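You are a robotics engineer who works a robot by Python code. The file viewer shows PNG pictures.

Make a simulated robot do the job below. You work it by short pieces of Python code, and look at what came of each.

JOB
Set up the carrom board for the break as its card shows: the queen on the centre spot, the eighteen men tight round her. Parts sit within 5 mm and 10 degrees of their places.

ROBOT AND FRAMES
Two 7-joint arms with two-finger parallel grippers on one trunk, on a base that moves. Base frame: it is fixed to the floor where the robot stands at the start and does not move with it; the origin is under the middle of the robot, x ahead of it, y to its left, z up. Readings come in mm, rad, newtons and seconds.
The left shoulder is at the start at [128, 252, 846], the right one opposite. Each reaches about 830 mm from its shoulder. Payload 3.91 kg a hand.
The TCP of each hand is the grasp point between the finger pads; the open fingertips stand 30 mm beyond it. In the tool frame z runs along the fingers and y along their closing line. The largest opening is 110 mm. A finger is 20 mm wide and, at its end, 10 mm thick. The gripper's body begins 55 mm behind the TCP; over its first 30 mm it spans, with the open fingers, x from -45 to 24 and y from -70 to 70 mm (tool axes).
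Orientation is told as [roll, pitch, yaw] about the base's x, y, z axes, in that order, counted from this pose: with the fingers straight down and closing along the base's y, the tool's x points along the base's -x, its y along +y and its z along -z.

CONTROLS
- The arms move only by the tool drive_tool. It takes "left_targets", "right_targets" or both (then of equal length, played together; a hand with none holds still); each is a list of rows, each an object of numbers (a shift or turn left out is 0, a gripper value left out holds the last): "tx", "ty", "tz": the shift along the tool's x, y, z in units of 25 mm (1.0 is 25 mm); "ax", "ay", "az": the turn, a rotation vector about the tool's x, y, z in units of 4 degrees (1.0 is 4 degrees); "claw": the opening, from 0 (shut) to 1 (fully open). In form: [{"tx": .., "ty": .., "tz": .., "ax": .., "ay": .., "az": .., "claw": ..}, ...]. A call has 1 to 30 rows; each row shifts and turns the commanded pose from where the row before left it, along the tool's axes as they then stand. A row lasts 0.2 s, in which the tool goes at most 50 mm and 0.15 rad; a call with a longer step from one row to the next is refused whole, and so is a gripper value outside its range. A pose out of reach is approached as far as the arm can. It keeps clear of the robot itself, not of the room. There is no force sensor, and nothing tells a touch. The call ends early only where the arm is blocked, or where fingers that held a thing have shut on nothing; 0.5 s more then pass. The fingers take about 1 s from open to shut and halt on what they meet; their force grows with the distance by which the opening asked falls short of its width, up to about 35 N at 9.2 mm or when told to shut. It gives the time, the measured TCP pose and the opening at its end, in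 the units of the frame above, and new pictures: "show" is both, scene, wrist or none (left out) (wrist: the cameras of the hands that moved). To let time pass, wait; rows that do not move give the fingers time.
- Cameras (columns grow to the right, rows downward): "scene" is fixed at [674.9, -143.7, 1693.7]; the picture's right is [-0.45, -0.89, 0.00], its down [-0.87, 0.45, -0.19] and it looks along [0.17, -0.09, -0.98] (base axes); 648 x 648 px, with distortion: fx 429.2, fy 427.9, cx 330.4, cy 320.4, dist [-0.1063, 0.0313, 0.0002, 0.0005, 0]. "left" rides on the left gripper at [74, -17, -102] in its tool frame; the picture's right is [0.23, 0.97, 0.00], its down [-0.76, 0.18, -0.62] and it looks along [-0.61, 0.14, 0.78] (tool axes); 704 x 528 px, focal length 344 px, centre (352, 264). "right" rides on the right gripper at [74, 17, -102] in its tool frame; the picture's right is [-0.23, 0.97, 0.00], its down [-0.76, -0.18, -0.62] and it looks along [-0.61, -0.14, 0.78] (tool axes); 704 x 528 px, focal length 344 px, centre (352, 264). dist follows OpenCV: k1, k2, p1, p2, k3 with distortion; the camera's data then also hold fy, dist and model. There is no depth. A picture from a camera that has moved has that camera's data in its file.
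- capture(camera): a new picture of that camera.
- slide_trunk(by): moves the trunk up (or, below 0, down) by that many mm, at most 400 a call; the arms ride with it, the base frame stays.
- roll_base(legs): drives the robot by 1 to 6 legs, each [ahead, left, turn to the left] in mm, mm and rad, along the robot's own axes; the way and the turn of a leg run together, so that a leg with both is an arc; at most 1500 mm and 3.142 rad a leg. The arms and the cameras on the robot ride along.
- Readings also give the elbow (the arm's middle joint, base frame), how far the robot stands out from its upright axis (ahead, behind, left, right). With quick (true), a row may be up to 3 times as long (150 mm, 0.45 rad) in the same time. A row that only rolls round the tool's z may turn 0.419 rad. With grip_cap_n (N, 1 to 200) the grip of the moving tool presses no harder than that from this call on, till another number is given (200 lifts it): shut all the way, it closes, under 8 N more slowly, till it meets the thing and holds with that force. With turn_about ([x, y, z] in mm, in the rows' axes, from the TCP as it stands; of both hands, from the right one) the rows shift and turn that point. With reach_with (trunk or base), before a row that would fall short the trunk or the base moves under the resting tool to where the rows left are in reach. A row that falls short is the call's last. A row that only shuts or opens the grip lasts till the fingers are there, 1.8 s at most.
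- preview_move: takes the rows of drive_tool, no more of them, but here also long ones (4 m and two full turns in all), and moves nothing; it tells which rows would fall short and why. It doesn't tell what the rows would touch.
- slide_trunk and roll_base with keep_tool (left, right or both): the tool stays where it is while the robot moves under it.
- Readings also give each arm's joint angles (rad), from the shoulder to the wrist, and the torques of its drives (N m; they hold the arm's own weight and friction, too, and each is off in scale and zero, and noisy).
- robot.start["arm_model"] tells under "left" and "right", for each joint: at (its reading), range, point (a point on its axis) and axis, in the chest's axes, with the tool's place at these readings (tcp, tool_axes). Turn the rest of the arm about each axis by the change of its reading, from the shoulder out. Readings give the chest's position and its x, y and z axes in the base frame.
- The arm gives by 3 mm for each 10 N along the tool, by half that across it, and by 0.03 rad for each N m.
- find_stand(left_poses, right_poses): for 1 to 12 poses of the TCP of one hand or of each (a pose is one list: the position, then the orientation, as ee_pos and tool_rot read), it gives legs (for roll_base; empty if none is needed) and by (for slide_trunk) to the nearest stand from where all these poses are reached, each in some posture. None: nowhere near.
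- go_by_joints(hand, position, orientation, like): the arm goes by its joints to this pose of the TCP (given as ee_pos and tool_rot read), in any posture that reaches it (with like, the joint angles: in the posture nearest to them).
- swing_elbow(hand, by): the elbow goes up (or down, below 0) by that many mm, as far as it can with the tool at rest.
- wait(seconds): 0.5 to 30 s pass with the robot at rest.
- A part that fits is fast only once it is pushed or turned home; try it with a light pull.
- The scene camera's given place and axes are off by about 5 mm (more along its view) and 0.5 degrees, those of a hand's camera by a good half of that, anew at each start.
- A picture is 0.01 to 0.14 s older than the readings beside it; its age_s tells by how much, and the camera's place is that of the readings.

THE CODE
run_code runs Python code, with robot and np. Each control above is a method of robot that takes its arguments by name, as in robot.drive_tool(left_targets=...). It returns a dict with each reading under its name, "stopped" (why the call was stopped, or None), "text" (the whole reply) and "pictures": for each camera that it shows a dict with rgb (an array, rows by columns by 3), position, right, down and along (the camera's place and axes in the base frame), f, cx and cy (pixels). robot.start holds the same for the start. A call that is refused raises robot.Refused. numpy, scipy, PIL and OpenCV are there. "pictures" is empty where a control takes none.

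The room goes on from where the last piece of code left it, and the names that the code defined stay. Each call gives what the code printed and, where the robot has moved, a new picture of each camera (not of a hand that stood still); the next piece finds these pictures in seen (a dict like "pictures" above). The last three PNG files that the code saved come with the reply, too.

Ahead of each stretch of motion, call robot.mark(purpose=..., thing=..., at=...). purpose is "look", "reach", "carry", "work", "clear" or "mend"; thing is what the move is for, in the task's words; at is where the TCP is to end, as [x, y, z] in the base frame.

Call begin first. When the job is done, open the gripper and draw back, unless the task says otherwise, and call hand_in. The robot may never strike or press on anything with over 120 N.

Request:
begin()

```text
The code runs in /workdir/runs/start0.
time_s: 0.0
left_ee_pos: [546.2, 80.5, 908.8]
left_tool_rot: [0.002, 0.003, 0.0]
left_width: 109.8
left_joint angles: [2.672, 0.326, -1.255, 1.456, 1.866, -2.011, 1.246]
left_joint torques: [17.96, 0.47, 7.48, -1.97, 0.11, 0.04, -0.04]
left_elbow: [432.4, 332.1, 960.5]
right_ee_pos: [450.7, -392.0, 976.3]
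right_tool_rot: [0.0, 0.001, 0.0]
right_width: 109.8
right_joint angles: [0.634, 2.243, 0.614, 1.667, 2.307, -1.85, 0.466]
right_joint torques: [8.62, 10.79, 6.75, -4.45, 0.04, -0.08, -0.08]
right_elbow: [183.1, -501.4, 1062.9]
trunk travel left (down, up): [-115.0, 400.0]
robot x, y, heading: [-0.0, 0.3, -0.003]
stands out: [593.0, 322.0, 406.0, 581.0]
chest position: [113.5, 0.3, 859.3]
chest axes: [[0.7184, 0.0, -0.6956], [0.0, 1.0, 0.0], [0.6956, 0.0, 0.7184]]
at 0 s; pictures: scene, right, left
```

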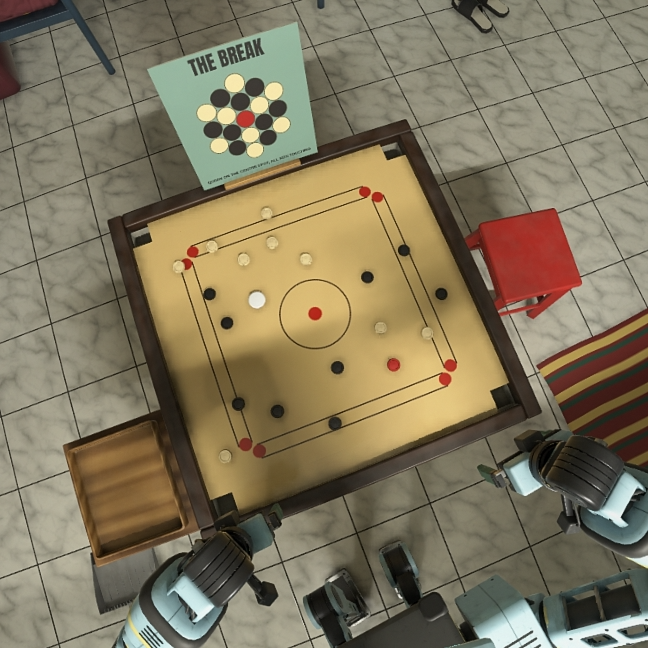

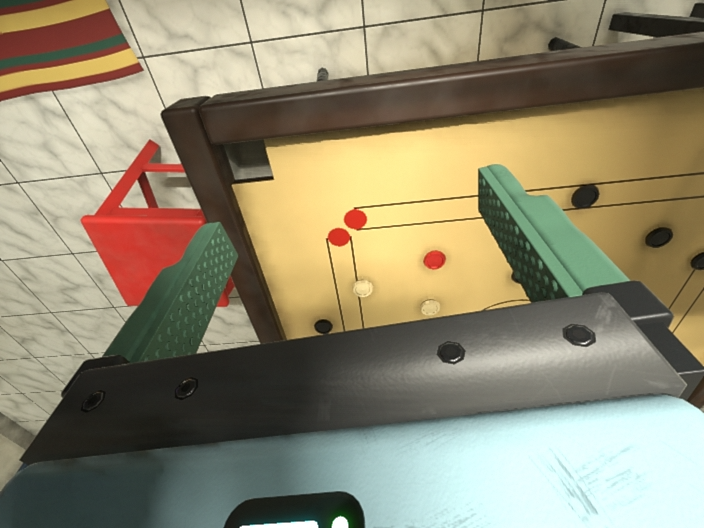

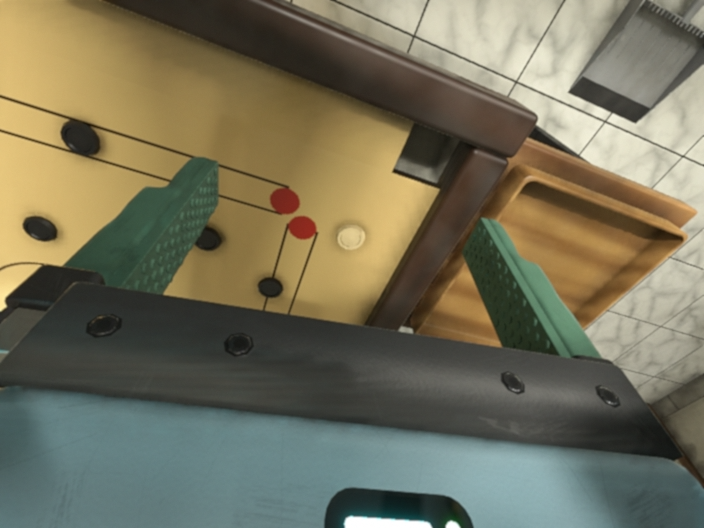

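```python
from PIL import Image
import cv2, json
S=robot.start
print(S.keys())
for k,v in S['pictures'].items():
    print(k,{a:(b if a!='rgb' else b.shape) for a,b in v.items()})
    Image.fromarray(v['rgb']).save(f'start_{k}.png')
im=Image.fromarray(S['pictures']['scene']['rgb'])
im.crop((130,10,340,210)).resize((1260,1200),Image.LANCZOS).save('card.png')
im.crop((100,110,550,540)).resize((1350,1290),Image.LANCZOS).save('board.png')
print(S['arm_model'])
```

```text
dict_keys(['stopped', 'text', 'time_s', 'left_ee_pos', 'left_tool_rot', 'left_width', 'left_joint angles', 'left_joint torques', 'left_elbow', 'right_ee_pos', 'right_tool_rot', 'right_width', 'right_joint angles', 'right_joint torques', 'right_elbow', 'trunk travel left (down, up)', 'robot x, y, heading', 'stands out', 'chest position', 'chest axes', 'pictures', 'arm_model'])
scene {'position': array([ 674.9, -143.7, 1693.7]), 'right': array([-0.4545, -0.8907,  0.    ]), 'down': array([-0.8747,  0.4463, -0.1892]), 'along': array([ 0.1685, -0.086 , -0.9819]), 'f': 429.2, 'cx': 330.4, 'cy': 320.4, 'fy': 427.9, 'dist': array([-0.1063,  0.0313,  0.0002,  0.0005,  0.    ]), 'model': 'radial', 'age_s': 0.143, 'rgb': (648, 648, 3)}
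right {'position': array([ 377.5, -372.5, 1078.2]), 'right': array([0.2285, 0.9735, 0.0018]), 'down': array([ 0.7597, -0.1794,  0.625 ]), 'along': array([ 0.6088, -0.1414, -0.7806]), 'f': 344.2, 'cx': 352.0, 'cy': 264.0, 'age_s': 0.129, 'rgb': (528, 704, 3)}
left {'position': array([ 470.2,   64. , 1011.1]), 'right': array([-2.272e-01,  9.739e-01, -5.000e-04]), 'down': array([0.762 , 0.1781, 0.6226]), 'along': array([ 0.6065,  0.1411, -0.7826]), 'f': 344.2, 'cx': 352.0, 'cy': 264.0, 'age_s': 0.135, 'rgb': (528, 704, 3)}
{'left': {'at': [2.67227, 0.32585, -1.25576, 1.45508, 1.86523, -2.0101, 1.24599], 'range': [[-1.15192, 2.96706], [-0.40143, 2.56563], [-2.56563, 2.56563], [0.03491, 2.51327], [-2.86234, 2.86234], [-2.00713, 2.00713], [-3.00197, 3.00197]], 'point': [[20.0, 182.0, 0.0], [20.0, 252.0, 0.0], [62.8, 284.0, 84.4], [158.4, 331.5, 293.6], [163.0, 259.8, 367.1], [144.6, 80.7, 472.9], [182.8, 80.6, 433.3]], 'axis': [[0.0, -1.0, 0.0], [-0.8919, 0.0, 0.4523], [-0.4285, -0.3201, -0.845], [0.8928, -0.2936, -0.3415], [0.0883, 0.8578, -0.5064], [-0.6817, -0.3186, -0.6586], [-0.6948, 0.0003, 0.7192]], 'slides': [False, False, False, False, False, False, False], 'tcp': [276.6, 80.6, 336.2], 'tool_axes': [[-0.7192, 0.0006, -0.6948], [0.0006, 1.0, 0.0001], [0.6948, -0.0003, -0.7192]]}, 'right': {'at': [0.63338, 2.2424, 0.61453, 1.66696, 2.3075, -1.84953, 0.46653], 'range': [[-1.15192, 2.96706], [-0.40143, 2.56563], [-2.56563, 2.56563], [0.03491, 2.51327], [-2.86234, 2.86234], [-2.00713, 2.00713], [-3.00197, 3.00197]], 'point': [[20.0, -182.0, 0.0], [20.0, -252.0, 0.0], [-16.8, -330.2, 50.1], [-90.8, -501.8, 192.3], [-58.9, -481.6, 287.9], [29.9, -391.3, 454.1], [68.1, -391.3, 414.6]], 'axis': [[0.0, -1.0, 0.0], [-0.806, 0.0, -0.5919], [-0.3683, -0.7829, 0.5015], [-0.8433, 0.5084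, 0.1743], [0.4249, 0.4322, 0.7954], [0.3229, -0.8932, 0.3129], [0.6961, 0.0002, -0.718]], 'slides': [False, False, False, False, False, False, False], 'tcp': [162.1, -391.3, 317.7], 'tool_axes': [[-0.718, 0.0001, -0.6961], [-0.0001, 1.0, 0.0002], [0.6961, 0.0002, -0.718]]}}
at 0 s; pictures: start_left.png, card.png, board.png
```

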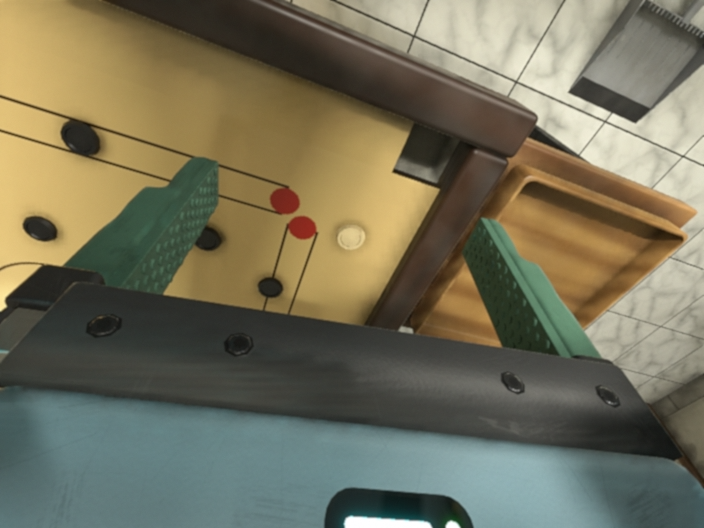

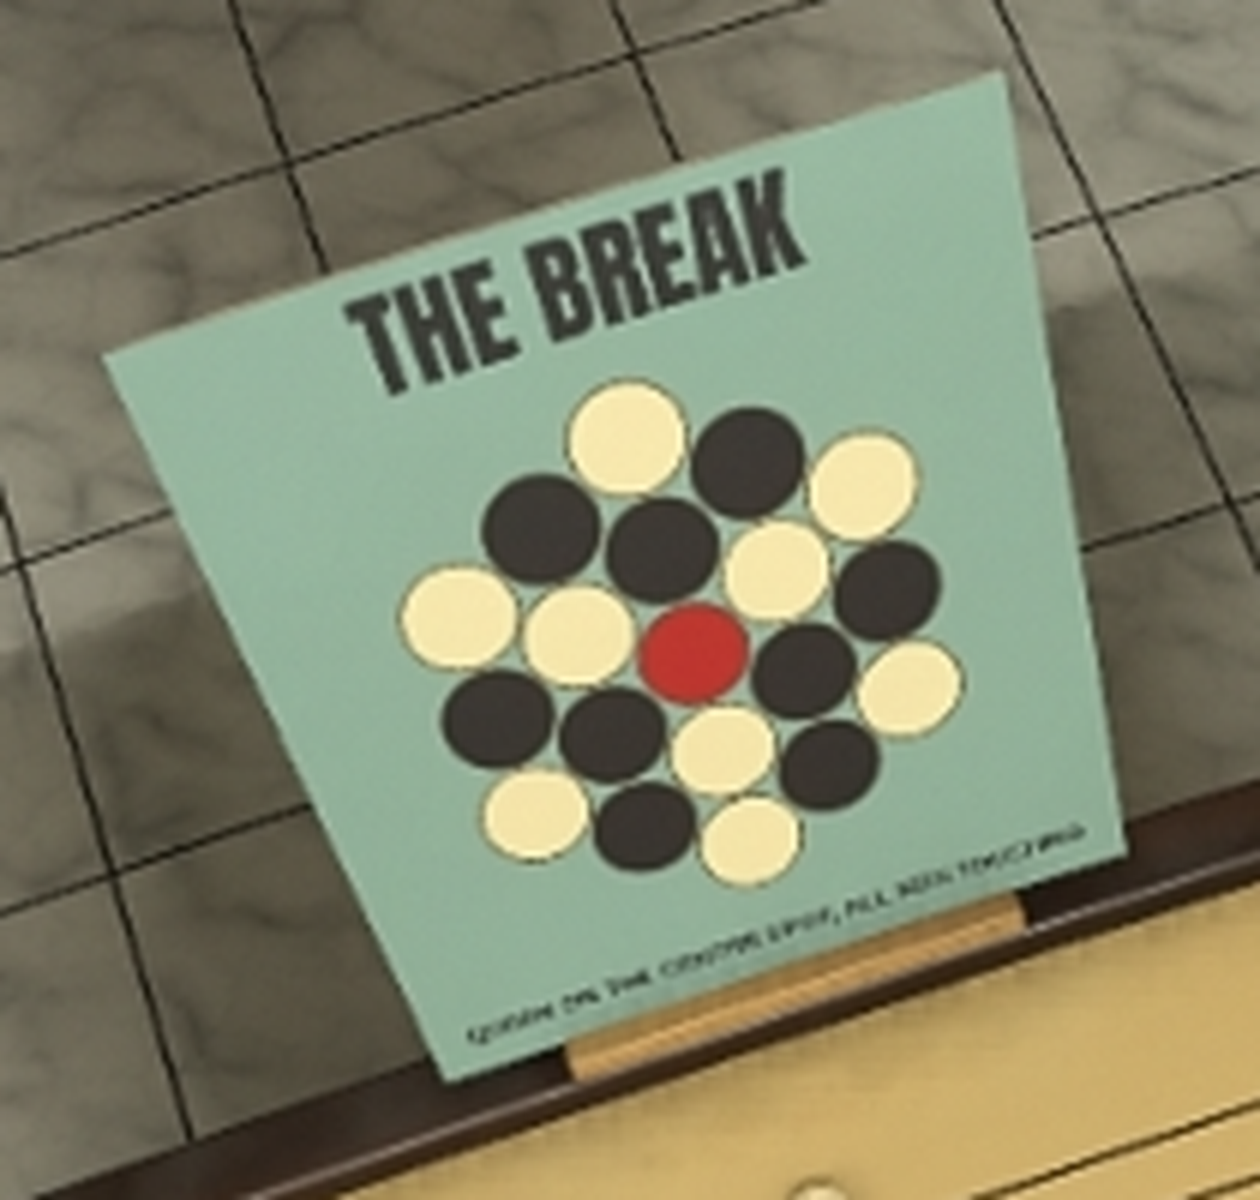

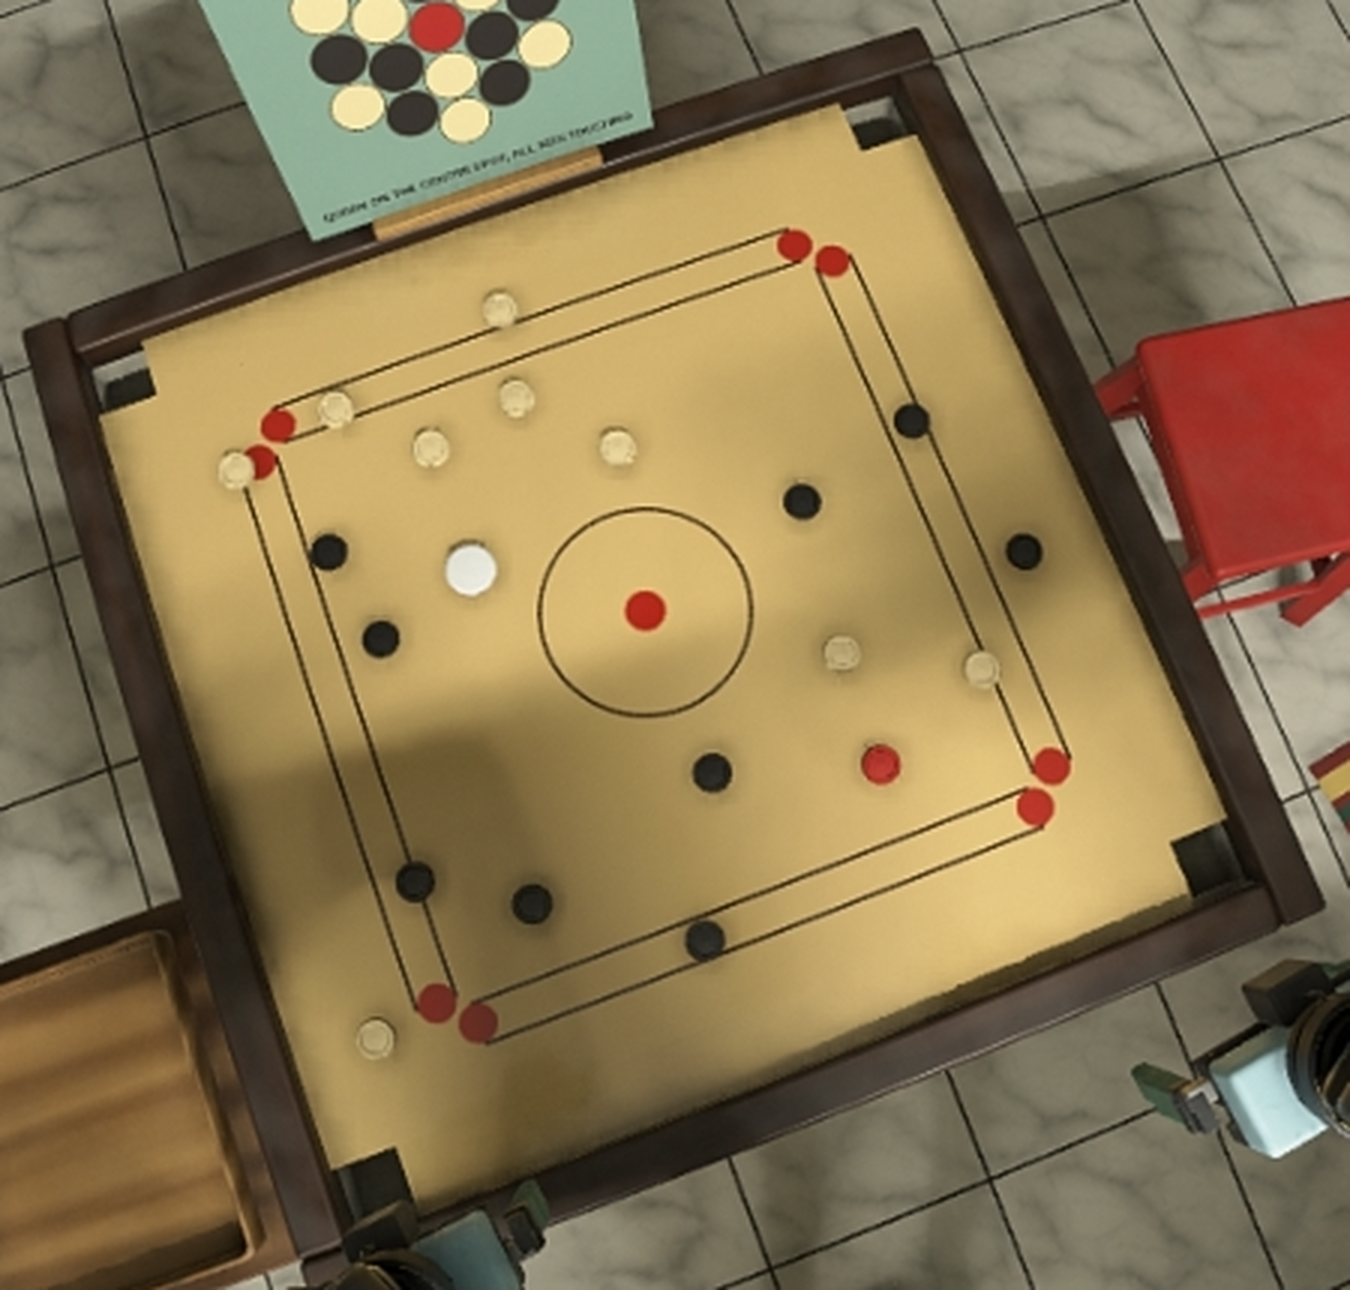

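```python
from scipy.spatial.transform import Rotation as Rot
from scipy.optimize import least_squares
def ray(c,uv):
    uv=np.atleast_2d(np.array(uv,float))
    K=np.array([[c['f'],0,c['cx']],[0,c.get('fy',c['f']),c['cy']],[0,0,1]])
    d=np.array(c.get('dist',np.zeros(5)),float)
    n=cv2.undistortPointsIter(uv.reshape(-1,1,2),K,d,None,None,(3,100,1e-10)).reshape(-1,2)
    r=n[:,:1]*c['right']+n[:,1:]*c['down']+c['along']
    return r/np.linalg.norm(r,axis=1,keepdims=True)
def onz(c,uv,z):
    r=ray(c,uv); t=(z-c['position'][2])/r[:,2]
    return c['position']+r*t[:,None]
def proj(c,P):
    P=np.atleast_2d(np.array(P,float))-c['position']
    x=P@c['right']/(P@c['along']); y=P@c['down']/(P@c['along'])
    if 'dist' in c:
        k1,k2,p1,p2,k3=c['dist']; r2=x*x+y*y; s=1+k1*r2+k2*r2**2+k3*r2**3
        x,y=x*s+2*p1*x*y+p2*(r2+2*x*x), y*s+p1*(r2+2*y*y)+2*p2*x*y
    return np.c_[c['f']*x+c['cx'],c.get('fy',c['f'])*y+c['cy']]
def tri(obs):
    A=np.zeros((3,3));b=np.zeros(3)
    for c,uv in obs:
        r=ray(c,uv)[0];M=np.eye(3)-np.outer(r,r);A+=M;b+=M@c['position']
    p=np.linalg.solve(A,b)
    return p,[np.round(proj(c,p)[0]-uv,1) for c,uv in obs]
P0=S['pictures']
def redblobs(rgb,amin=20):
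    f=rgb.astype(float)
    m=((f[...,0]>1.9*f[...,1])&(f[...,0]>90)).astype(np.uint8)
    n,l,st,ce=cv2.connectedComponentsWithStats(m)
    return [(np.round(ce[i],2),st[i,4]) for i in range(1,n) if amin<st[i,4]<3000]
for k in P0: print(k,redblobs(P0[k]['rgb']))
for k in ['left','right']:
    Image.fromarray(P0[k]['rgb']).resize((1408,1056),Image.LANCZOS).save(f'big_{k}.png')
```

```text
scene [(array([245.04, 118.51]), np.int32(217)), (array([364.42, 191.45]), np.int32(96)), (array([376.98, 196.58]), np.int32(93)), (array([192.1 , 251.52]), np.int32(97)), (array([187.01, 263.11]), np.int32(73)), (array([314.65, 313.09]), np.int32(133)), (array([569.25, 350.6 ]), np.int32(224)), (array([587.3 , 369.16]), np.int32(765)), (array([574.61, 361.3 ]), np.int32(114)), (array([393.15, 364.39]), np.int32(127)), (array([449.99, 364.96]), np.int32(113)), (array([444.6 , 378.56]), np.int32(119)), (array([245.15, 443.99]), np.int32(120)), (array([258.35, 450.64]), np.int32(103))]
right [(array([36.09,  5.25]), np.int32(186)), (array([58.45, 35.1 ]), np.int32(2891)), (array([64.94, 60.18]), np.int32(554)), (array([71.24, 82.15]), np.int32(1020)), (array([354.99, 218.94]), np.int32(354)), (array([338.55, 236.65]), np.int32(309)), (array([434.22, 259.48]), np.int32(308)), (array([225.75, 294.  ]), np.int32(205))]
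left [(array([284.42, 200.79]), np.int32(562)), (array([301.93, 227.29]), np.int32(473))]
at 0 s; pictures: big_left.png, big_right.png
```

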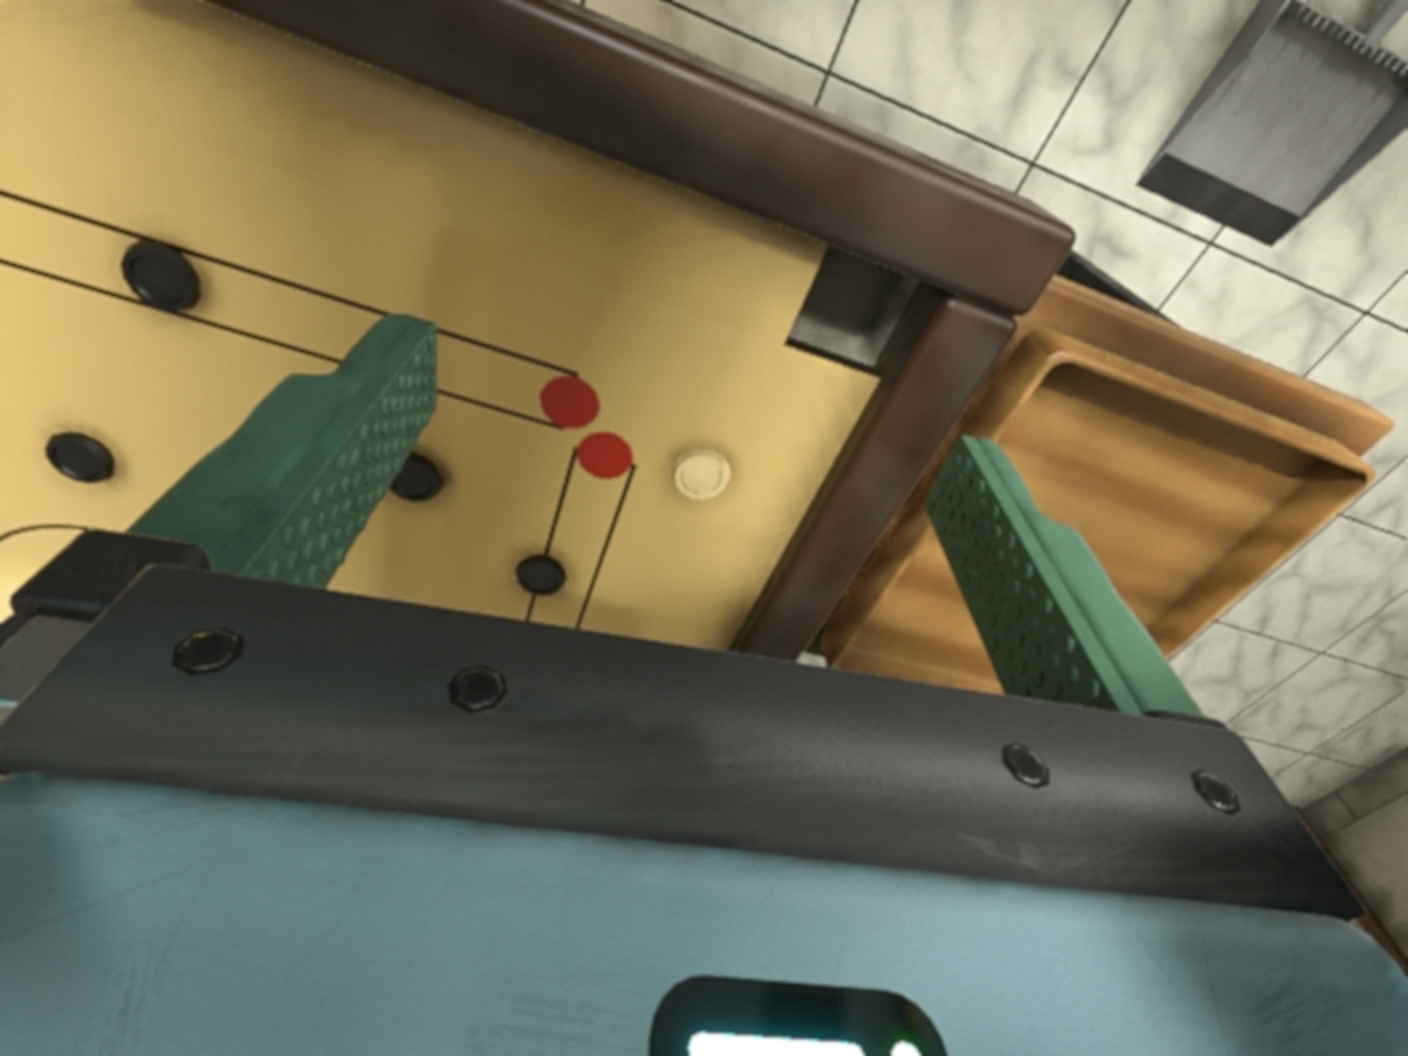

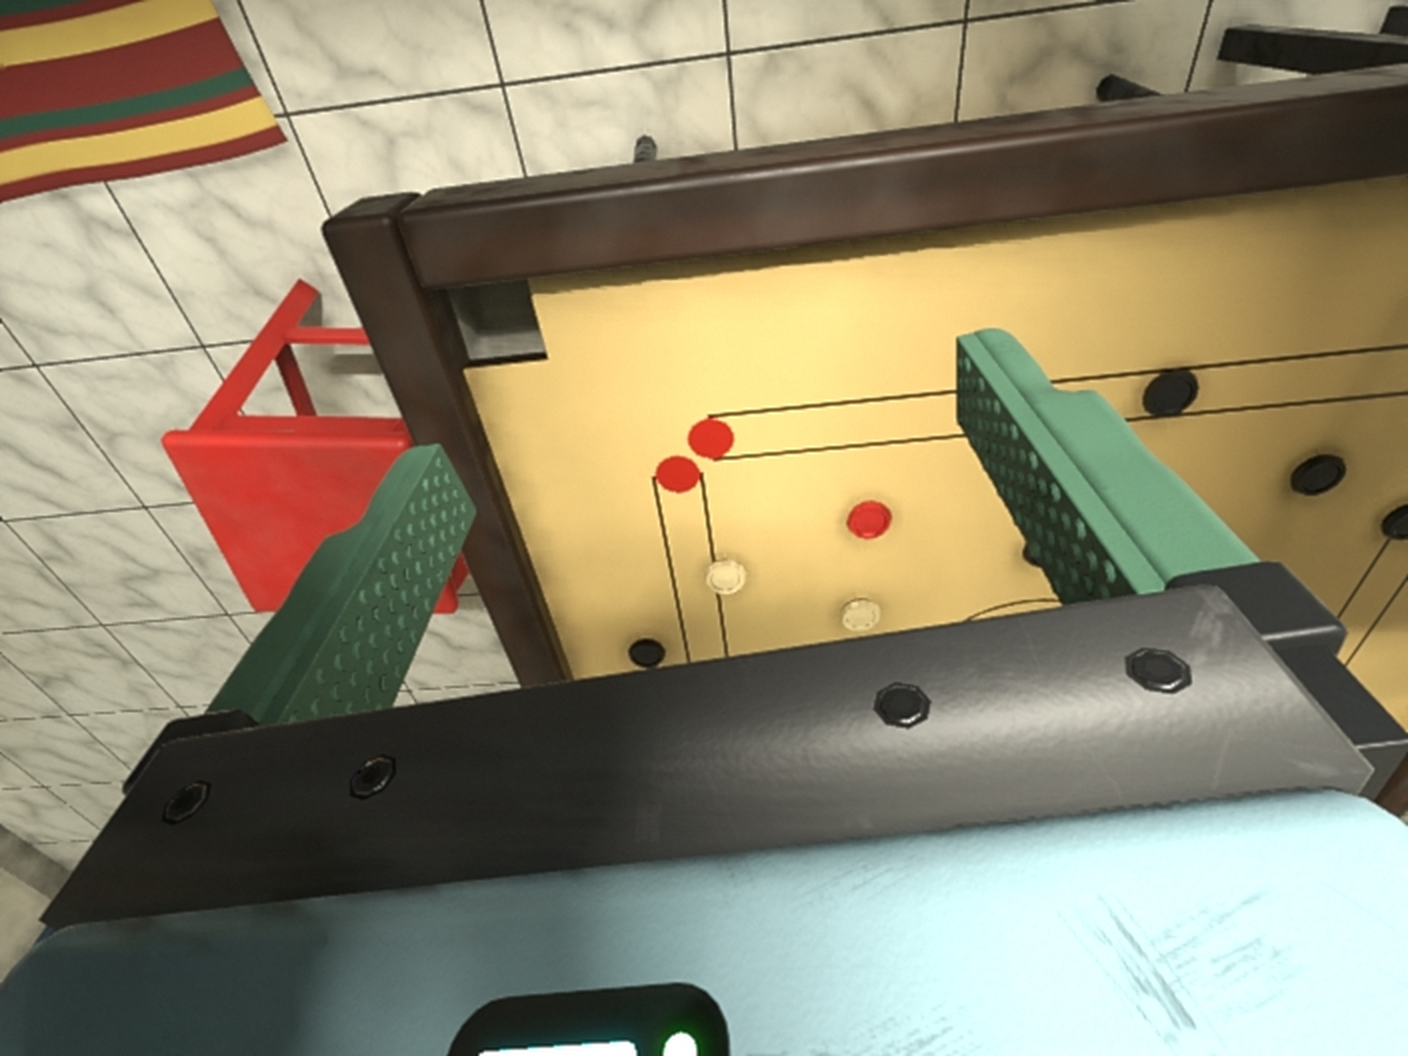

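```python
sc,rc,lc=P0['scene'],P0['right'],P0['left']
h=np.array([.5,.5])
print(tri([(sc,h+[444.6,378.56]),(rc,h+[354.99,218.94])]))
print(tri([(sc,h+[449.99,364.96]),(rc,h+[338.55,236.65])]))
print(tri([(sc,h+[393.15,364.39]),(rc,h+[434.22,259.48])]))
print(tri([(sc,h+[258.9,450.8]),(lc,h+[284.42,200.79])]))
print(tri([(sc,h+[245.15,443.99]),(lc,h+[301.93,227.29])]))
print(tri([(sc,np.array([100+705/3,110+940/3])),(lc,np.array([161,275])/2),(rc,np.array([1170,392])/2)]))
# card rectification: homography from lattice
cp=np.array([[104,356],[1003,71],[1128,853],[446,1084]])/6+[130,10]
def und(c,uv):
    r=ray(c,uv); return np.c_[r@c['right']/(r@c['along']),r@c['down']/(r@c['along'])]
H,_=cv2.findHomography(np.array([[0,0],[900,0],[900,900],[0,900]],float),und(sc,cp))
g=np.stack(np.meshgrid(np.arange(900),np.arange(900)),-1).reshape(-1,2)
n=np.c_[g,np.ones(len(g))]@H.T; n=n[:,:2]/n[:,2:]
uv=proj(sc,sc['position']+n[:,:1]*sc['right']+n[:,1:]*sc['down']+sc['along'])-.5
out=cv2.remap(sc['rgb'],uv[:,0].reshape(900,900).astype('f4'),uv[:,1].reshape(900,900).astype('f4'),cv2.INTER_CUBIC)
Image.fromarray(out).save('cardrect.png')
```

```text
(array([ 602.00422155, -412.97176628,  696.73001958]), [array([ 2.6, -2. ]), array([ 5.3, -2.8])])
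(array([ 623.31369131, -439.9621769 ,  697.7433711 ]), [array([ 2.7, -1.9]), array([ 5.3, -2.5])])
(array([ 687.3581305 , -320.3950016 ,  701.40656455]), [array([ 2.2, -2.3]), array([ 4.8, -2.8])])
(array([647.33106249,  41.83074569, 706.69025032]), [array([ 2.8, -0.1]), array([5.1, 3.9])])
(array([675.18742211,  63.25455359, 704.5388754 ]), [array([ 2.8, -0.3]), array([5. , 3.3])])
(array([ 627.13623932, -140.21816661,  706.49397683]), [array([ 3.7, -1.1]), array([6.8, 6.3]), array([ 4.6, -2.9])])
at 0 s; pictures: cardrect.png
```

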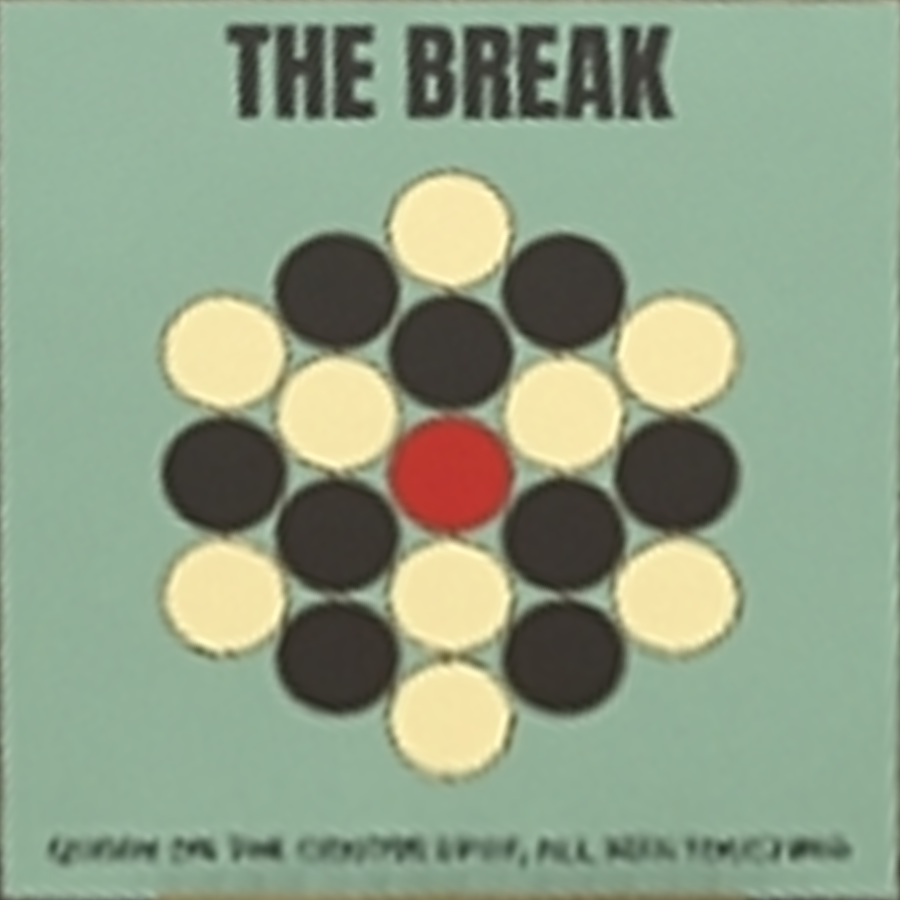

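```python
reds=h+np.array([[364.42,191.45],[376.98,196.58],[192.1,251.52],[314.65,313.09],[449.99,364.96],[444.6,378.56],[245.15,443.99],[258.9,450.8]])
W=onz(sc,reds,700); print(W.round(1))
C0=W[3,:2]; d=W[0]-W[5]; psi=np.arctan2(d[1],d[0]); d=W[2]-W[7]; print(np.degrees(psi),np.degrees(np.arctan2(d[1],d[0])))
def R2(a): return np.array([[np.cos(a),-np.sin(a)],[np.sin(a),np.cos(a)]])
print(((W[:,:2]-C0)@R2(psi)).round(1))
def topview(c,cen,ang,z,half,res,interp=cv2.INTER_CUBIC):
    n=int(2*half*res)
    j,i=np.meshgrid(np.arange(n),np.arange(n))
    X=half-(i+.5)/res; Y=half-(j+.5)/res
    p=np.c_[X.ravel(),Y.ravel()]@R2(ang).T+cen
    P=np.c_[p,np.full(len(p),z)]
    uv=proj(c,P)-.5
    uv[(P-c['position'])@c['along']<5]=-10
    return cv2.remap(c['rgb'],uv[:,0].reshape(n,n).astype('f4'),uv[:,1].reshape(n,n).astype('f4'),interp)
Image.fromarray(topview(sc,C0,psi,700,450,1.5)).save('top.png')
Image.fromarray(topview(sc,np.array([500,0]),0,0,1000,.6)).save('floor.png')
im.crop((200,440,648,648)).resize((1344,624),Image.LANCZOS).save('base.png')
```

```text
[[1101.5 -459.4  700. ]
 [1074.6 -481.   700. ]
 [1153.6   -6.1  700. ]
 [ 876.5 -206.1  700. ]
 [ 622.6 -431.3  700. ]
 [ 600.9 -404.4  700. ]
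 [ 677.3   70.2  700. ]
 [ 649.8   48.8  700. ]]
-6.269165239388009 -6.218728380370115
[[ 251.3 -227.2]
 [ 227.  -251.6]
 [ 253.7  229.1]
 [   0.     0. ]
 [-227.8 -251.6]
 [-252.3 -227.2]
 [-228.2  252.9]
 [-253.2  228.6]]
at 0 s; pictures: top.png, floor.png, base.png
```

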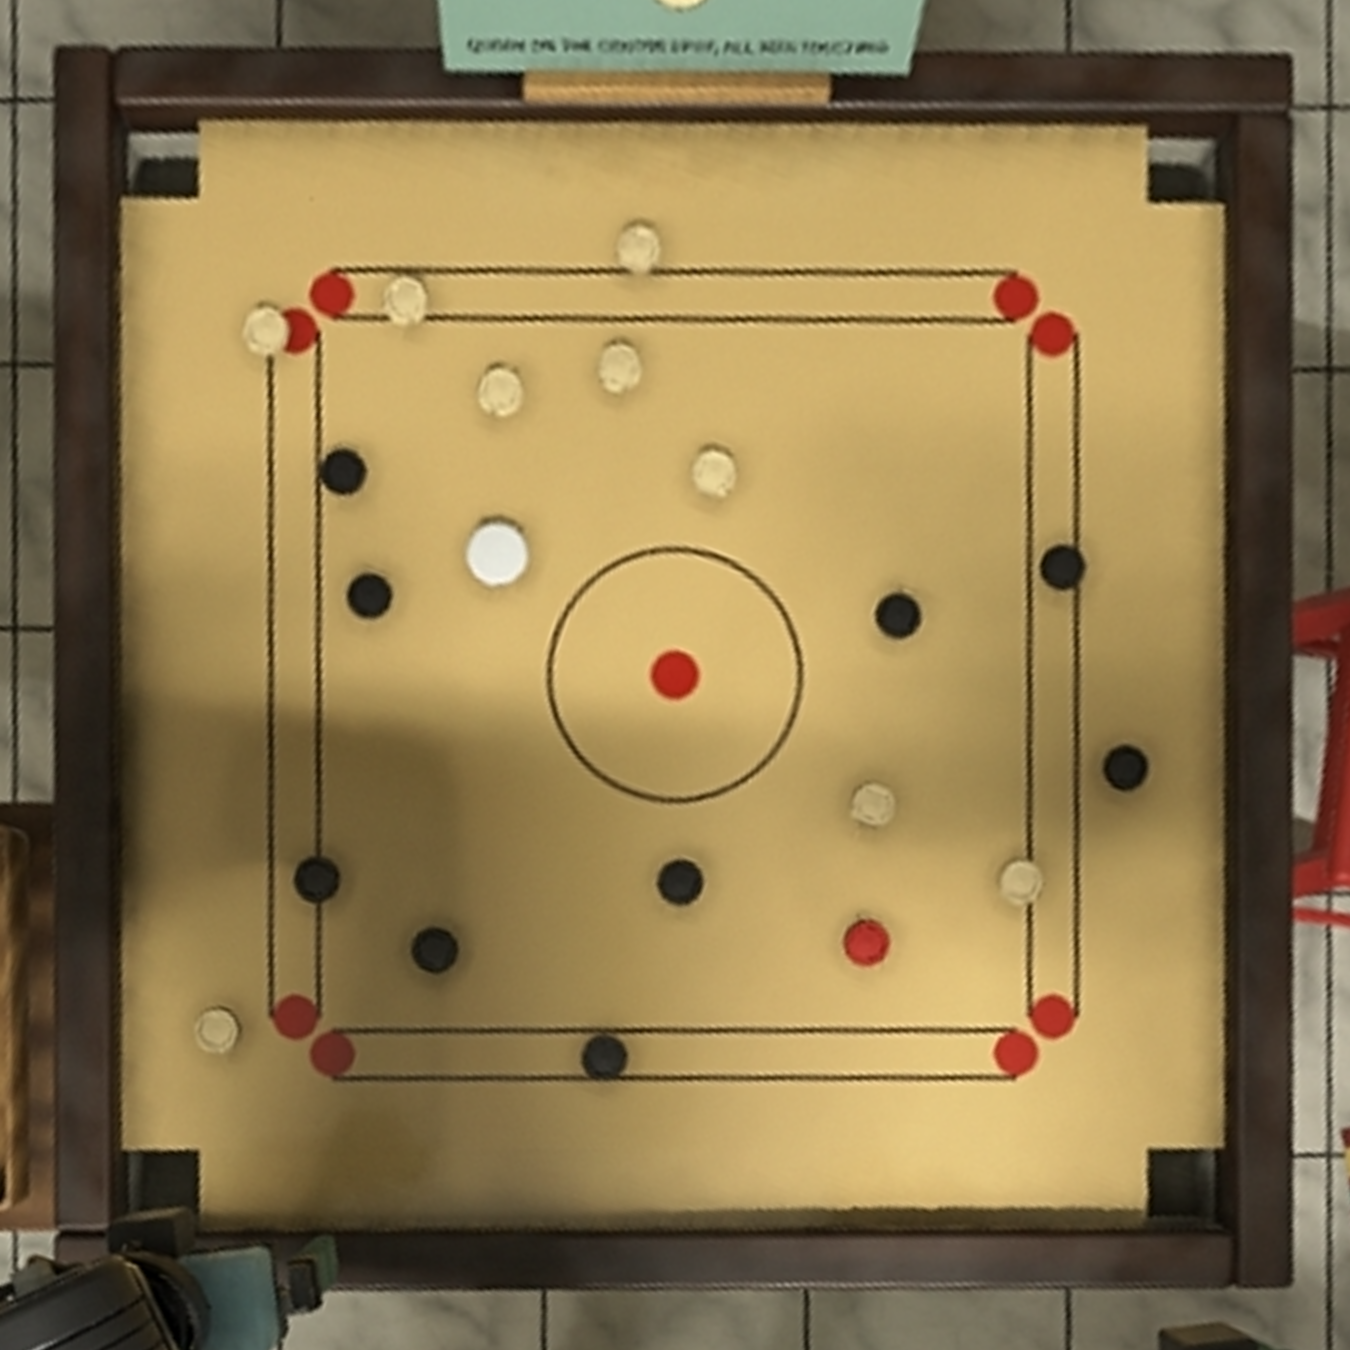

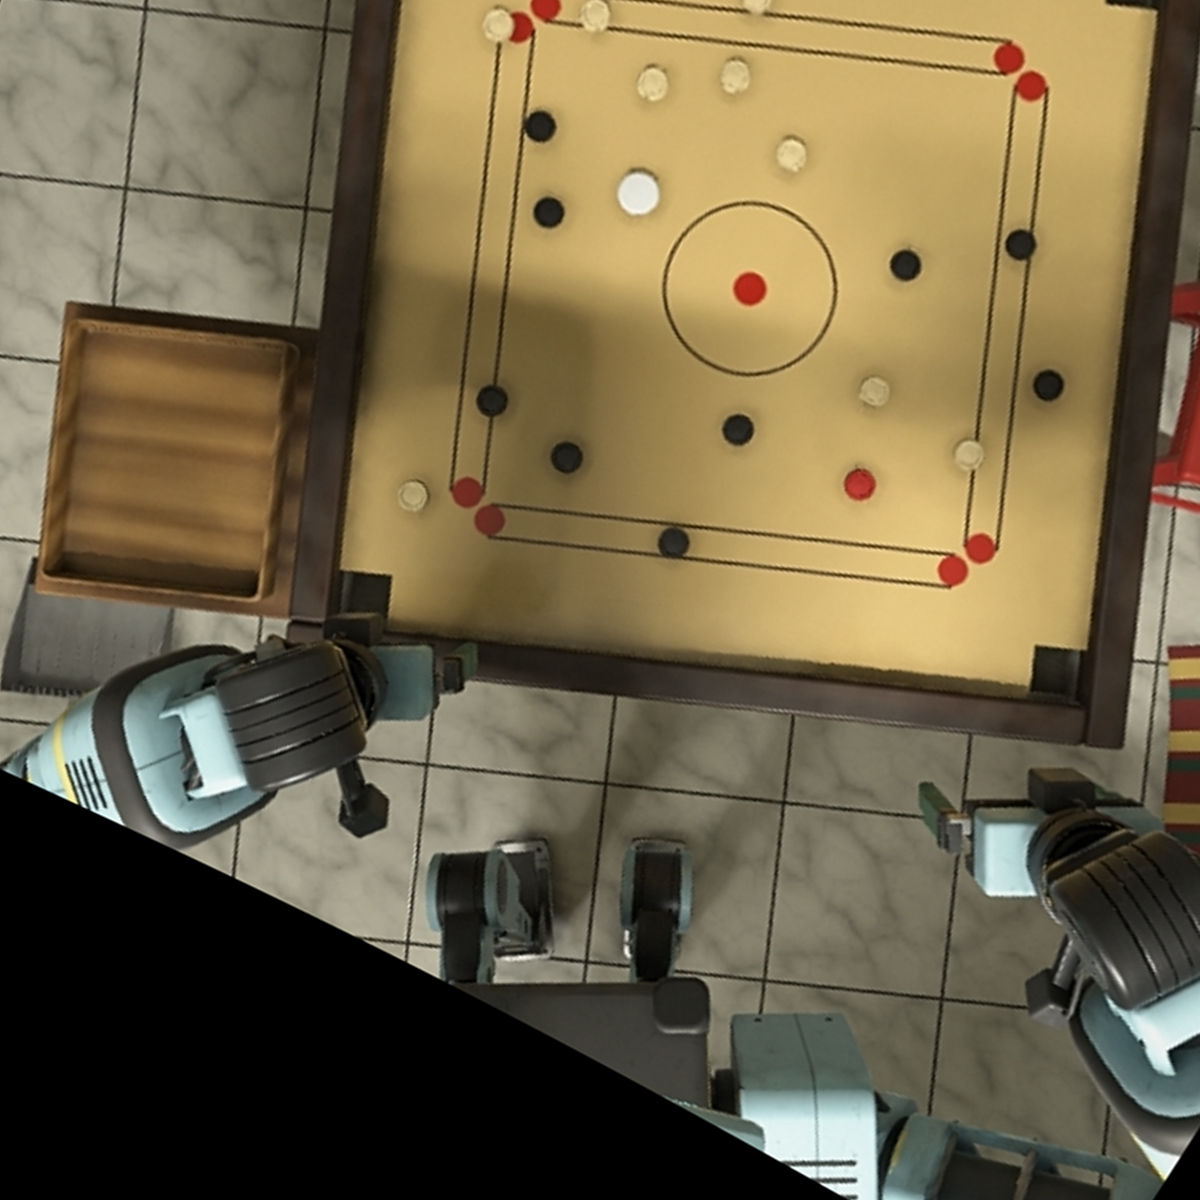

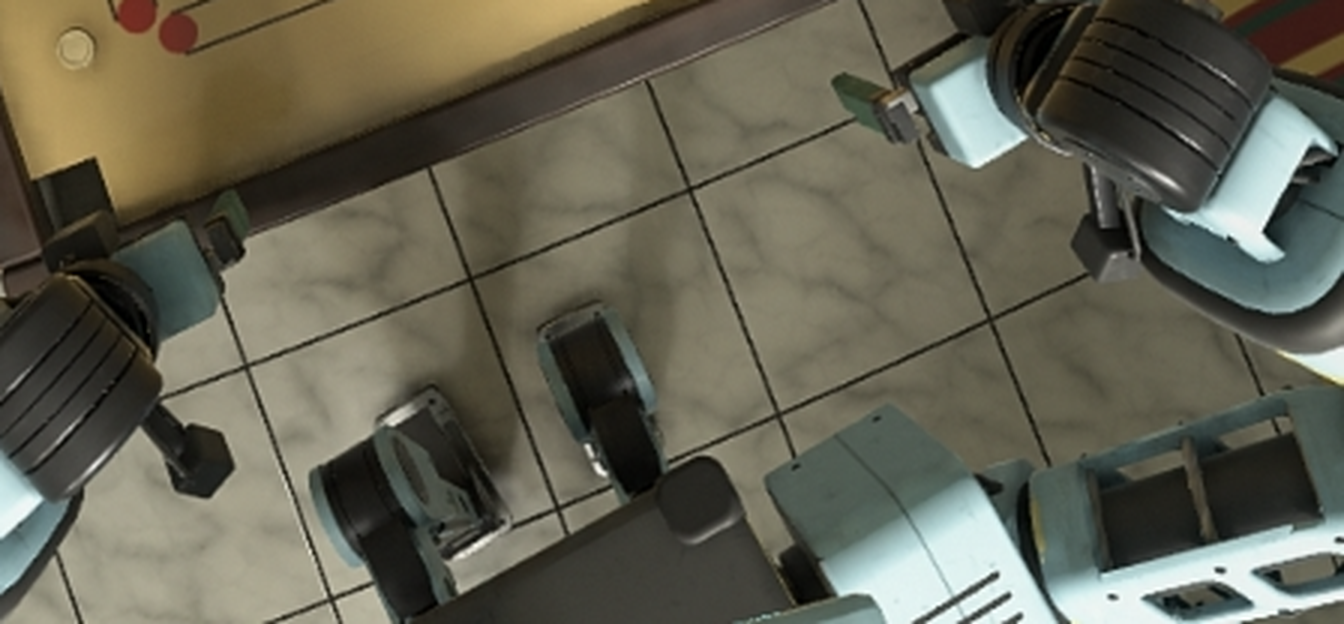

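```python
def b2w(X,Y): return C0+R2(psi)@np.array([X,Y])
px={'w1':(638,247),'w2':(405,299),'w3':(265,329),'w4':(619,366),'w5':(500,390),'w6':(714,471),'w7':(872,804),'w8':(1021,881),'w9':(216,1030),
'b1':(343,471),'b2':(369,596),'b3':(898,615),'b4':(1062,567),'b5':(1126,767),'b6':(680,882),'b7':(317,879),'b8':(435,950),'b9':(604,1056),'Q':(866,942),'S':(497,553)}
men={k:np.array([450-v[1]/1.5,450-v[0]/1.5]) for k,v in px.items()}
for k in men: print(k,men[k].round(0),b2w(*men[k]).round(0))
def pose(k,pitch=0,yaw=0): return list(map(float,[*b2w(*men[k]),732,0,pitch,yaw]))
for ks in (['w6'],['w4'],['w1'],['w3'],['b1']):
  for hand in ['left','right']:
    try:
        r=robot.find_stand(**{hand+'_poses':[pose(k) for k in ks]}); print(ks,hand,r['text'])
    except Exception as e: print(e)
print(onz(rc,[[322,74],[615,22],[555,43]],0))
```

```text
w1 [285.  25.] [1163. -213.]
w2 [251. 180.] [1145.  -55.]
w3 [231. 273.] [1136.   40.]
w4 [206.  37.] [1085. -191.]
w5 [190. 117.] [1078. -111.]
w6 [136. -26.] [1009. -247.]
w7 [ -86. -131.] [ 777. -327.]
w8 [-137. -231.] [ 715. -420.]
w9 [-237.  306.] [675. 124.]
b1 [136. 221.] [ 1.036e+03 -1.000e+00]
b2 [ 53. 204.] [951.  -9.]
b3 [  40. -149.] [ 900. -358.]
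b4 [  72. -258.] [ 920. -470.]
b5 [ -61. -301.] [ 783. -498.]
b6 [-138.   -3.] [ 739. -194.]
b7 [-136.  239.] [767.  46.]
b8 [-183.  160.] [712. -27.]
b9 [-254.   47.] [ 629. -131.]
Q [-178. -127.] [ 686. -313.]
S [ 81. 119.] [970. -97.]
['w6'] left legs: [[225.0, -225.0, 0.0], [0.0, 0.0, -1.047]]
by: 0.0
['w6'] right legs: [[300.0, 0.0, 0.0], [0.0, 0.0, 0.524]]
by: 100.0
['w4'] left legs: [[300.0, -75.0, 0.0], [0.0, 0.0, -1.047]]
by: 100.0
['w4'] right legs: [[300.0, 0.0, 0.0], [0.0, 0.0, 1.047]]
by: 100.0
['w1'] left legs: [[1200.0, 375.0, 0.0], [0.0, 0.0, -1.571]]
by: 0.0
['w1'] right legs: [[1200.0, 375.0, 0.0]]
by: 0.0
['w3'] left legs: [[300.0, 0.0, 0.0], [0.0, 0.0, -1.047]]
by: 100.0
['w3'] right legs: [[975.0, 750.0, 0.0]]
by: 0.0
['b1'] left legs: [[375.0, -150.0, 0.0], [0.0, 0.0, -0.262]]
by: 100.0
['b1'] right legs: [[300.0, 0.0, 0.0], [0.0, 0.0, 1.047]]
by: 100.0
[[ 539.86437095 -494.34467841    0.        ]
 [ 598.0373198   272.10645854    0.        ]
 [ 611.05243652  127.80834689    0.        ]]
at 0 s; pictures: scene
```

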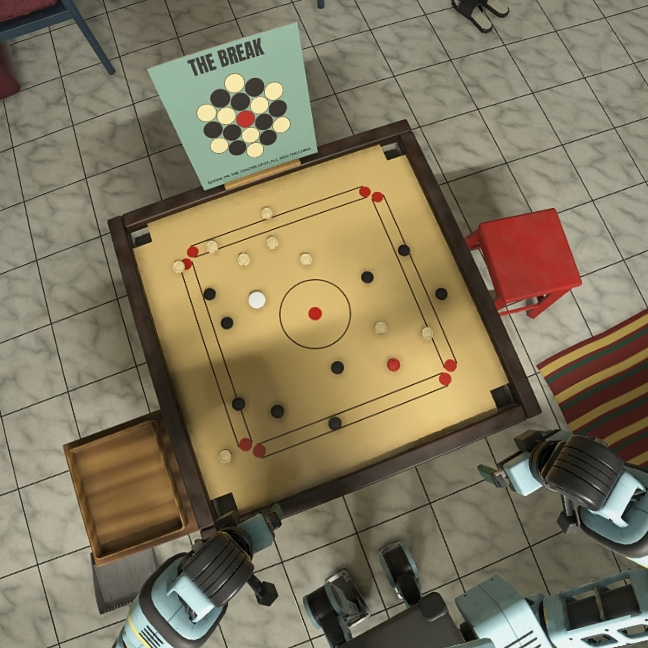

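```python
def w2b(p): return (np.array(p)[:2]-C0)@R2(psi)
def poseb(X,Y,pitch=0,yaw=0,z=732): return list(map(float,[*b2w(X,Y),z,0,pitch,yaw]))
cen=[poseb(60,0),poseb(-60,0),poseb(0,55,yaw=1.4),poseb(0,-55,yaw=-1.4)]
import time
for name,ps in [('near',[pose(k) for k in ['Q','w7','w8','w9','b6','b7','b8','b9']]+cen),
                ('far',[pose(k) for k in ['w1','w2','w3','b4','b5']]+cen),
                ('far10',[pose(k,-.17) for k in ['w1']]+[pose(k) for k in ['w2','w3','b4','b5']]+cen),
                ('far20',[pose(k,-.35) for k in ['w1','w2','w3']]+[pose(k) for k in ['b4','b5']]+cen),
                ('w1_10',[pose('w1',-.17)]),('w1_20',[pose('w1',-.35)]),('w1_30',[pose('w1',-.52)]),('w2',[pose('w2')])]:
  for hand in ['left','right']:
    t=time.time()
    try:
        r=robot.find_stand(**{hand+'_poses':ps}); print(name,hand,r['text'].replace('\n',' '),round(time.time()-t,1))
    except Exception as e: print(e)
```

```text
near left legs: [[225.0, -225.0, 0.0], [0.0, 0.0, -0.262]] by: 0.0 0.2
near right legs: [[300.0, 0.0, 0.0]] by: 100.0 0.2
far left legs: None by: None 0.2
far right legs: None by: None 0.2
far10 left legs: [[300.0, -75.0, 0.0], [0.0, 0.0, -1.047]] by: 100.0 0.2
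far10 right legs: [[300.0, 0.0, 0.0], [0.0, 0.0, 1.047]] by: 100.0 0.2
far20 left legs: [[300.0, -75.0, 0.0], [0.0, 0.0, -1.047]] by: 100.0 0.2
far20 right legs: [[300.0, 0.0, 0.0], [0.0, 0.0, 1.047]] by: 100.0 0.2
w1_10 left legs: [[300.0, -75.0, 0.0], [0.0, 0.0, -1.047]] by: 100.0 0.3
w1_10 right legs: [[1200.0, 375.0, 0.0]] by: 0.0 0.3
w1_20 left legs: [[300.0, -75.0, 0.0], [0.0, 0.0, -1.047]] by: 100.0 0.3
w1_20 right legs: [[300.0, 0.0, 0.0], [0.0, 0.0, 1.047]] by: 100.0 0.3
w1_30 left legs: [[300.0, -75.0, 0.0], [0.0, 0.0, -1.047]] by: 100.0 0.3
w1_30 right legs: [[300.0, 0.0, 0.0], [0.0, 0.0, 1.047]] by: 100.0 0.3
w2 left legs: [[300.0, -75.0, 0.0], [0.0, 0.0, -1.047]] by: 100.0 0.3
w2 right legs: [[1200.0, 375.0, 0.0]] by: 0.0 0.3
at 0 s; pictures: scene
```

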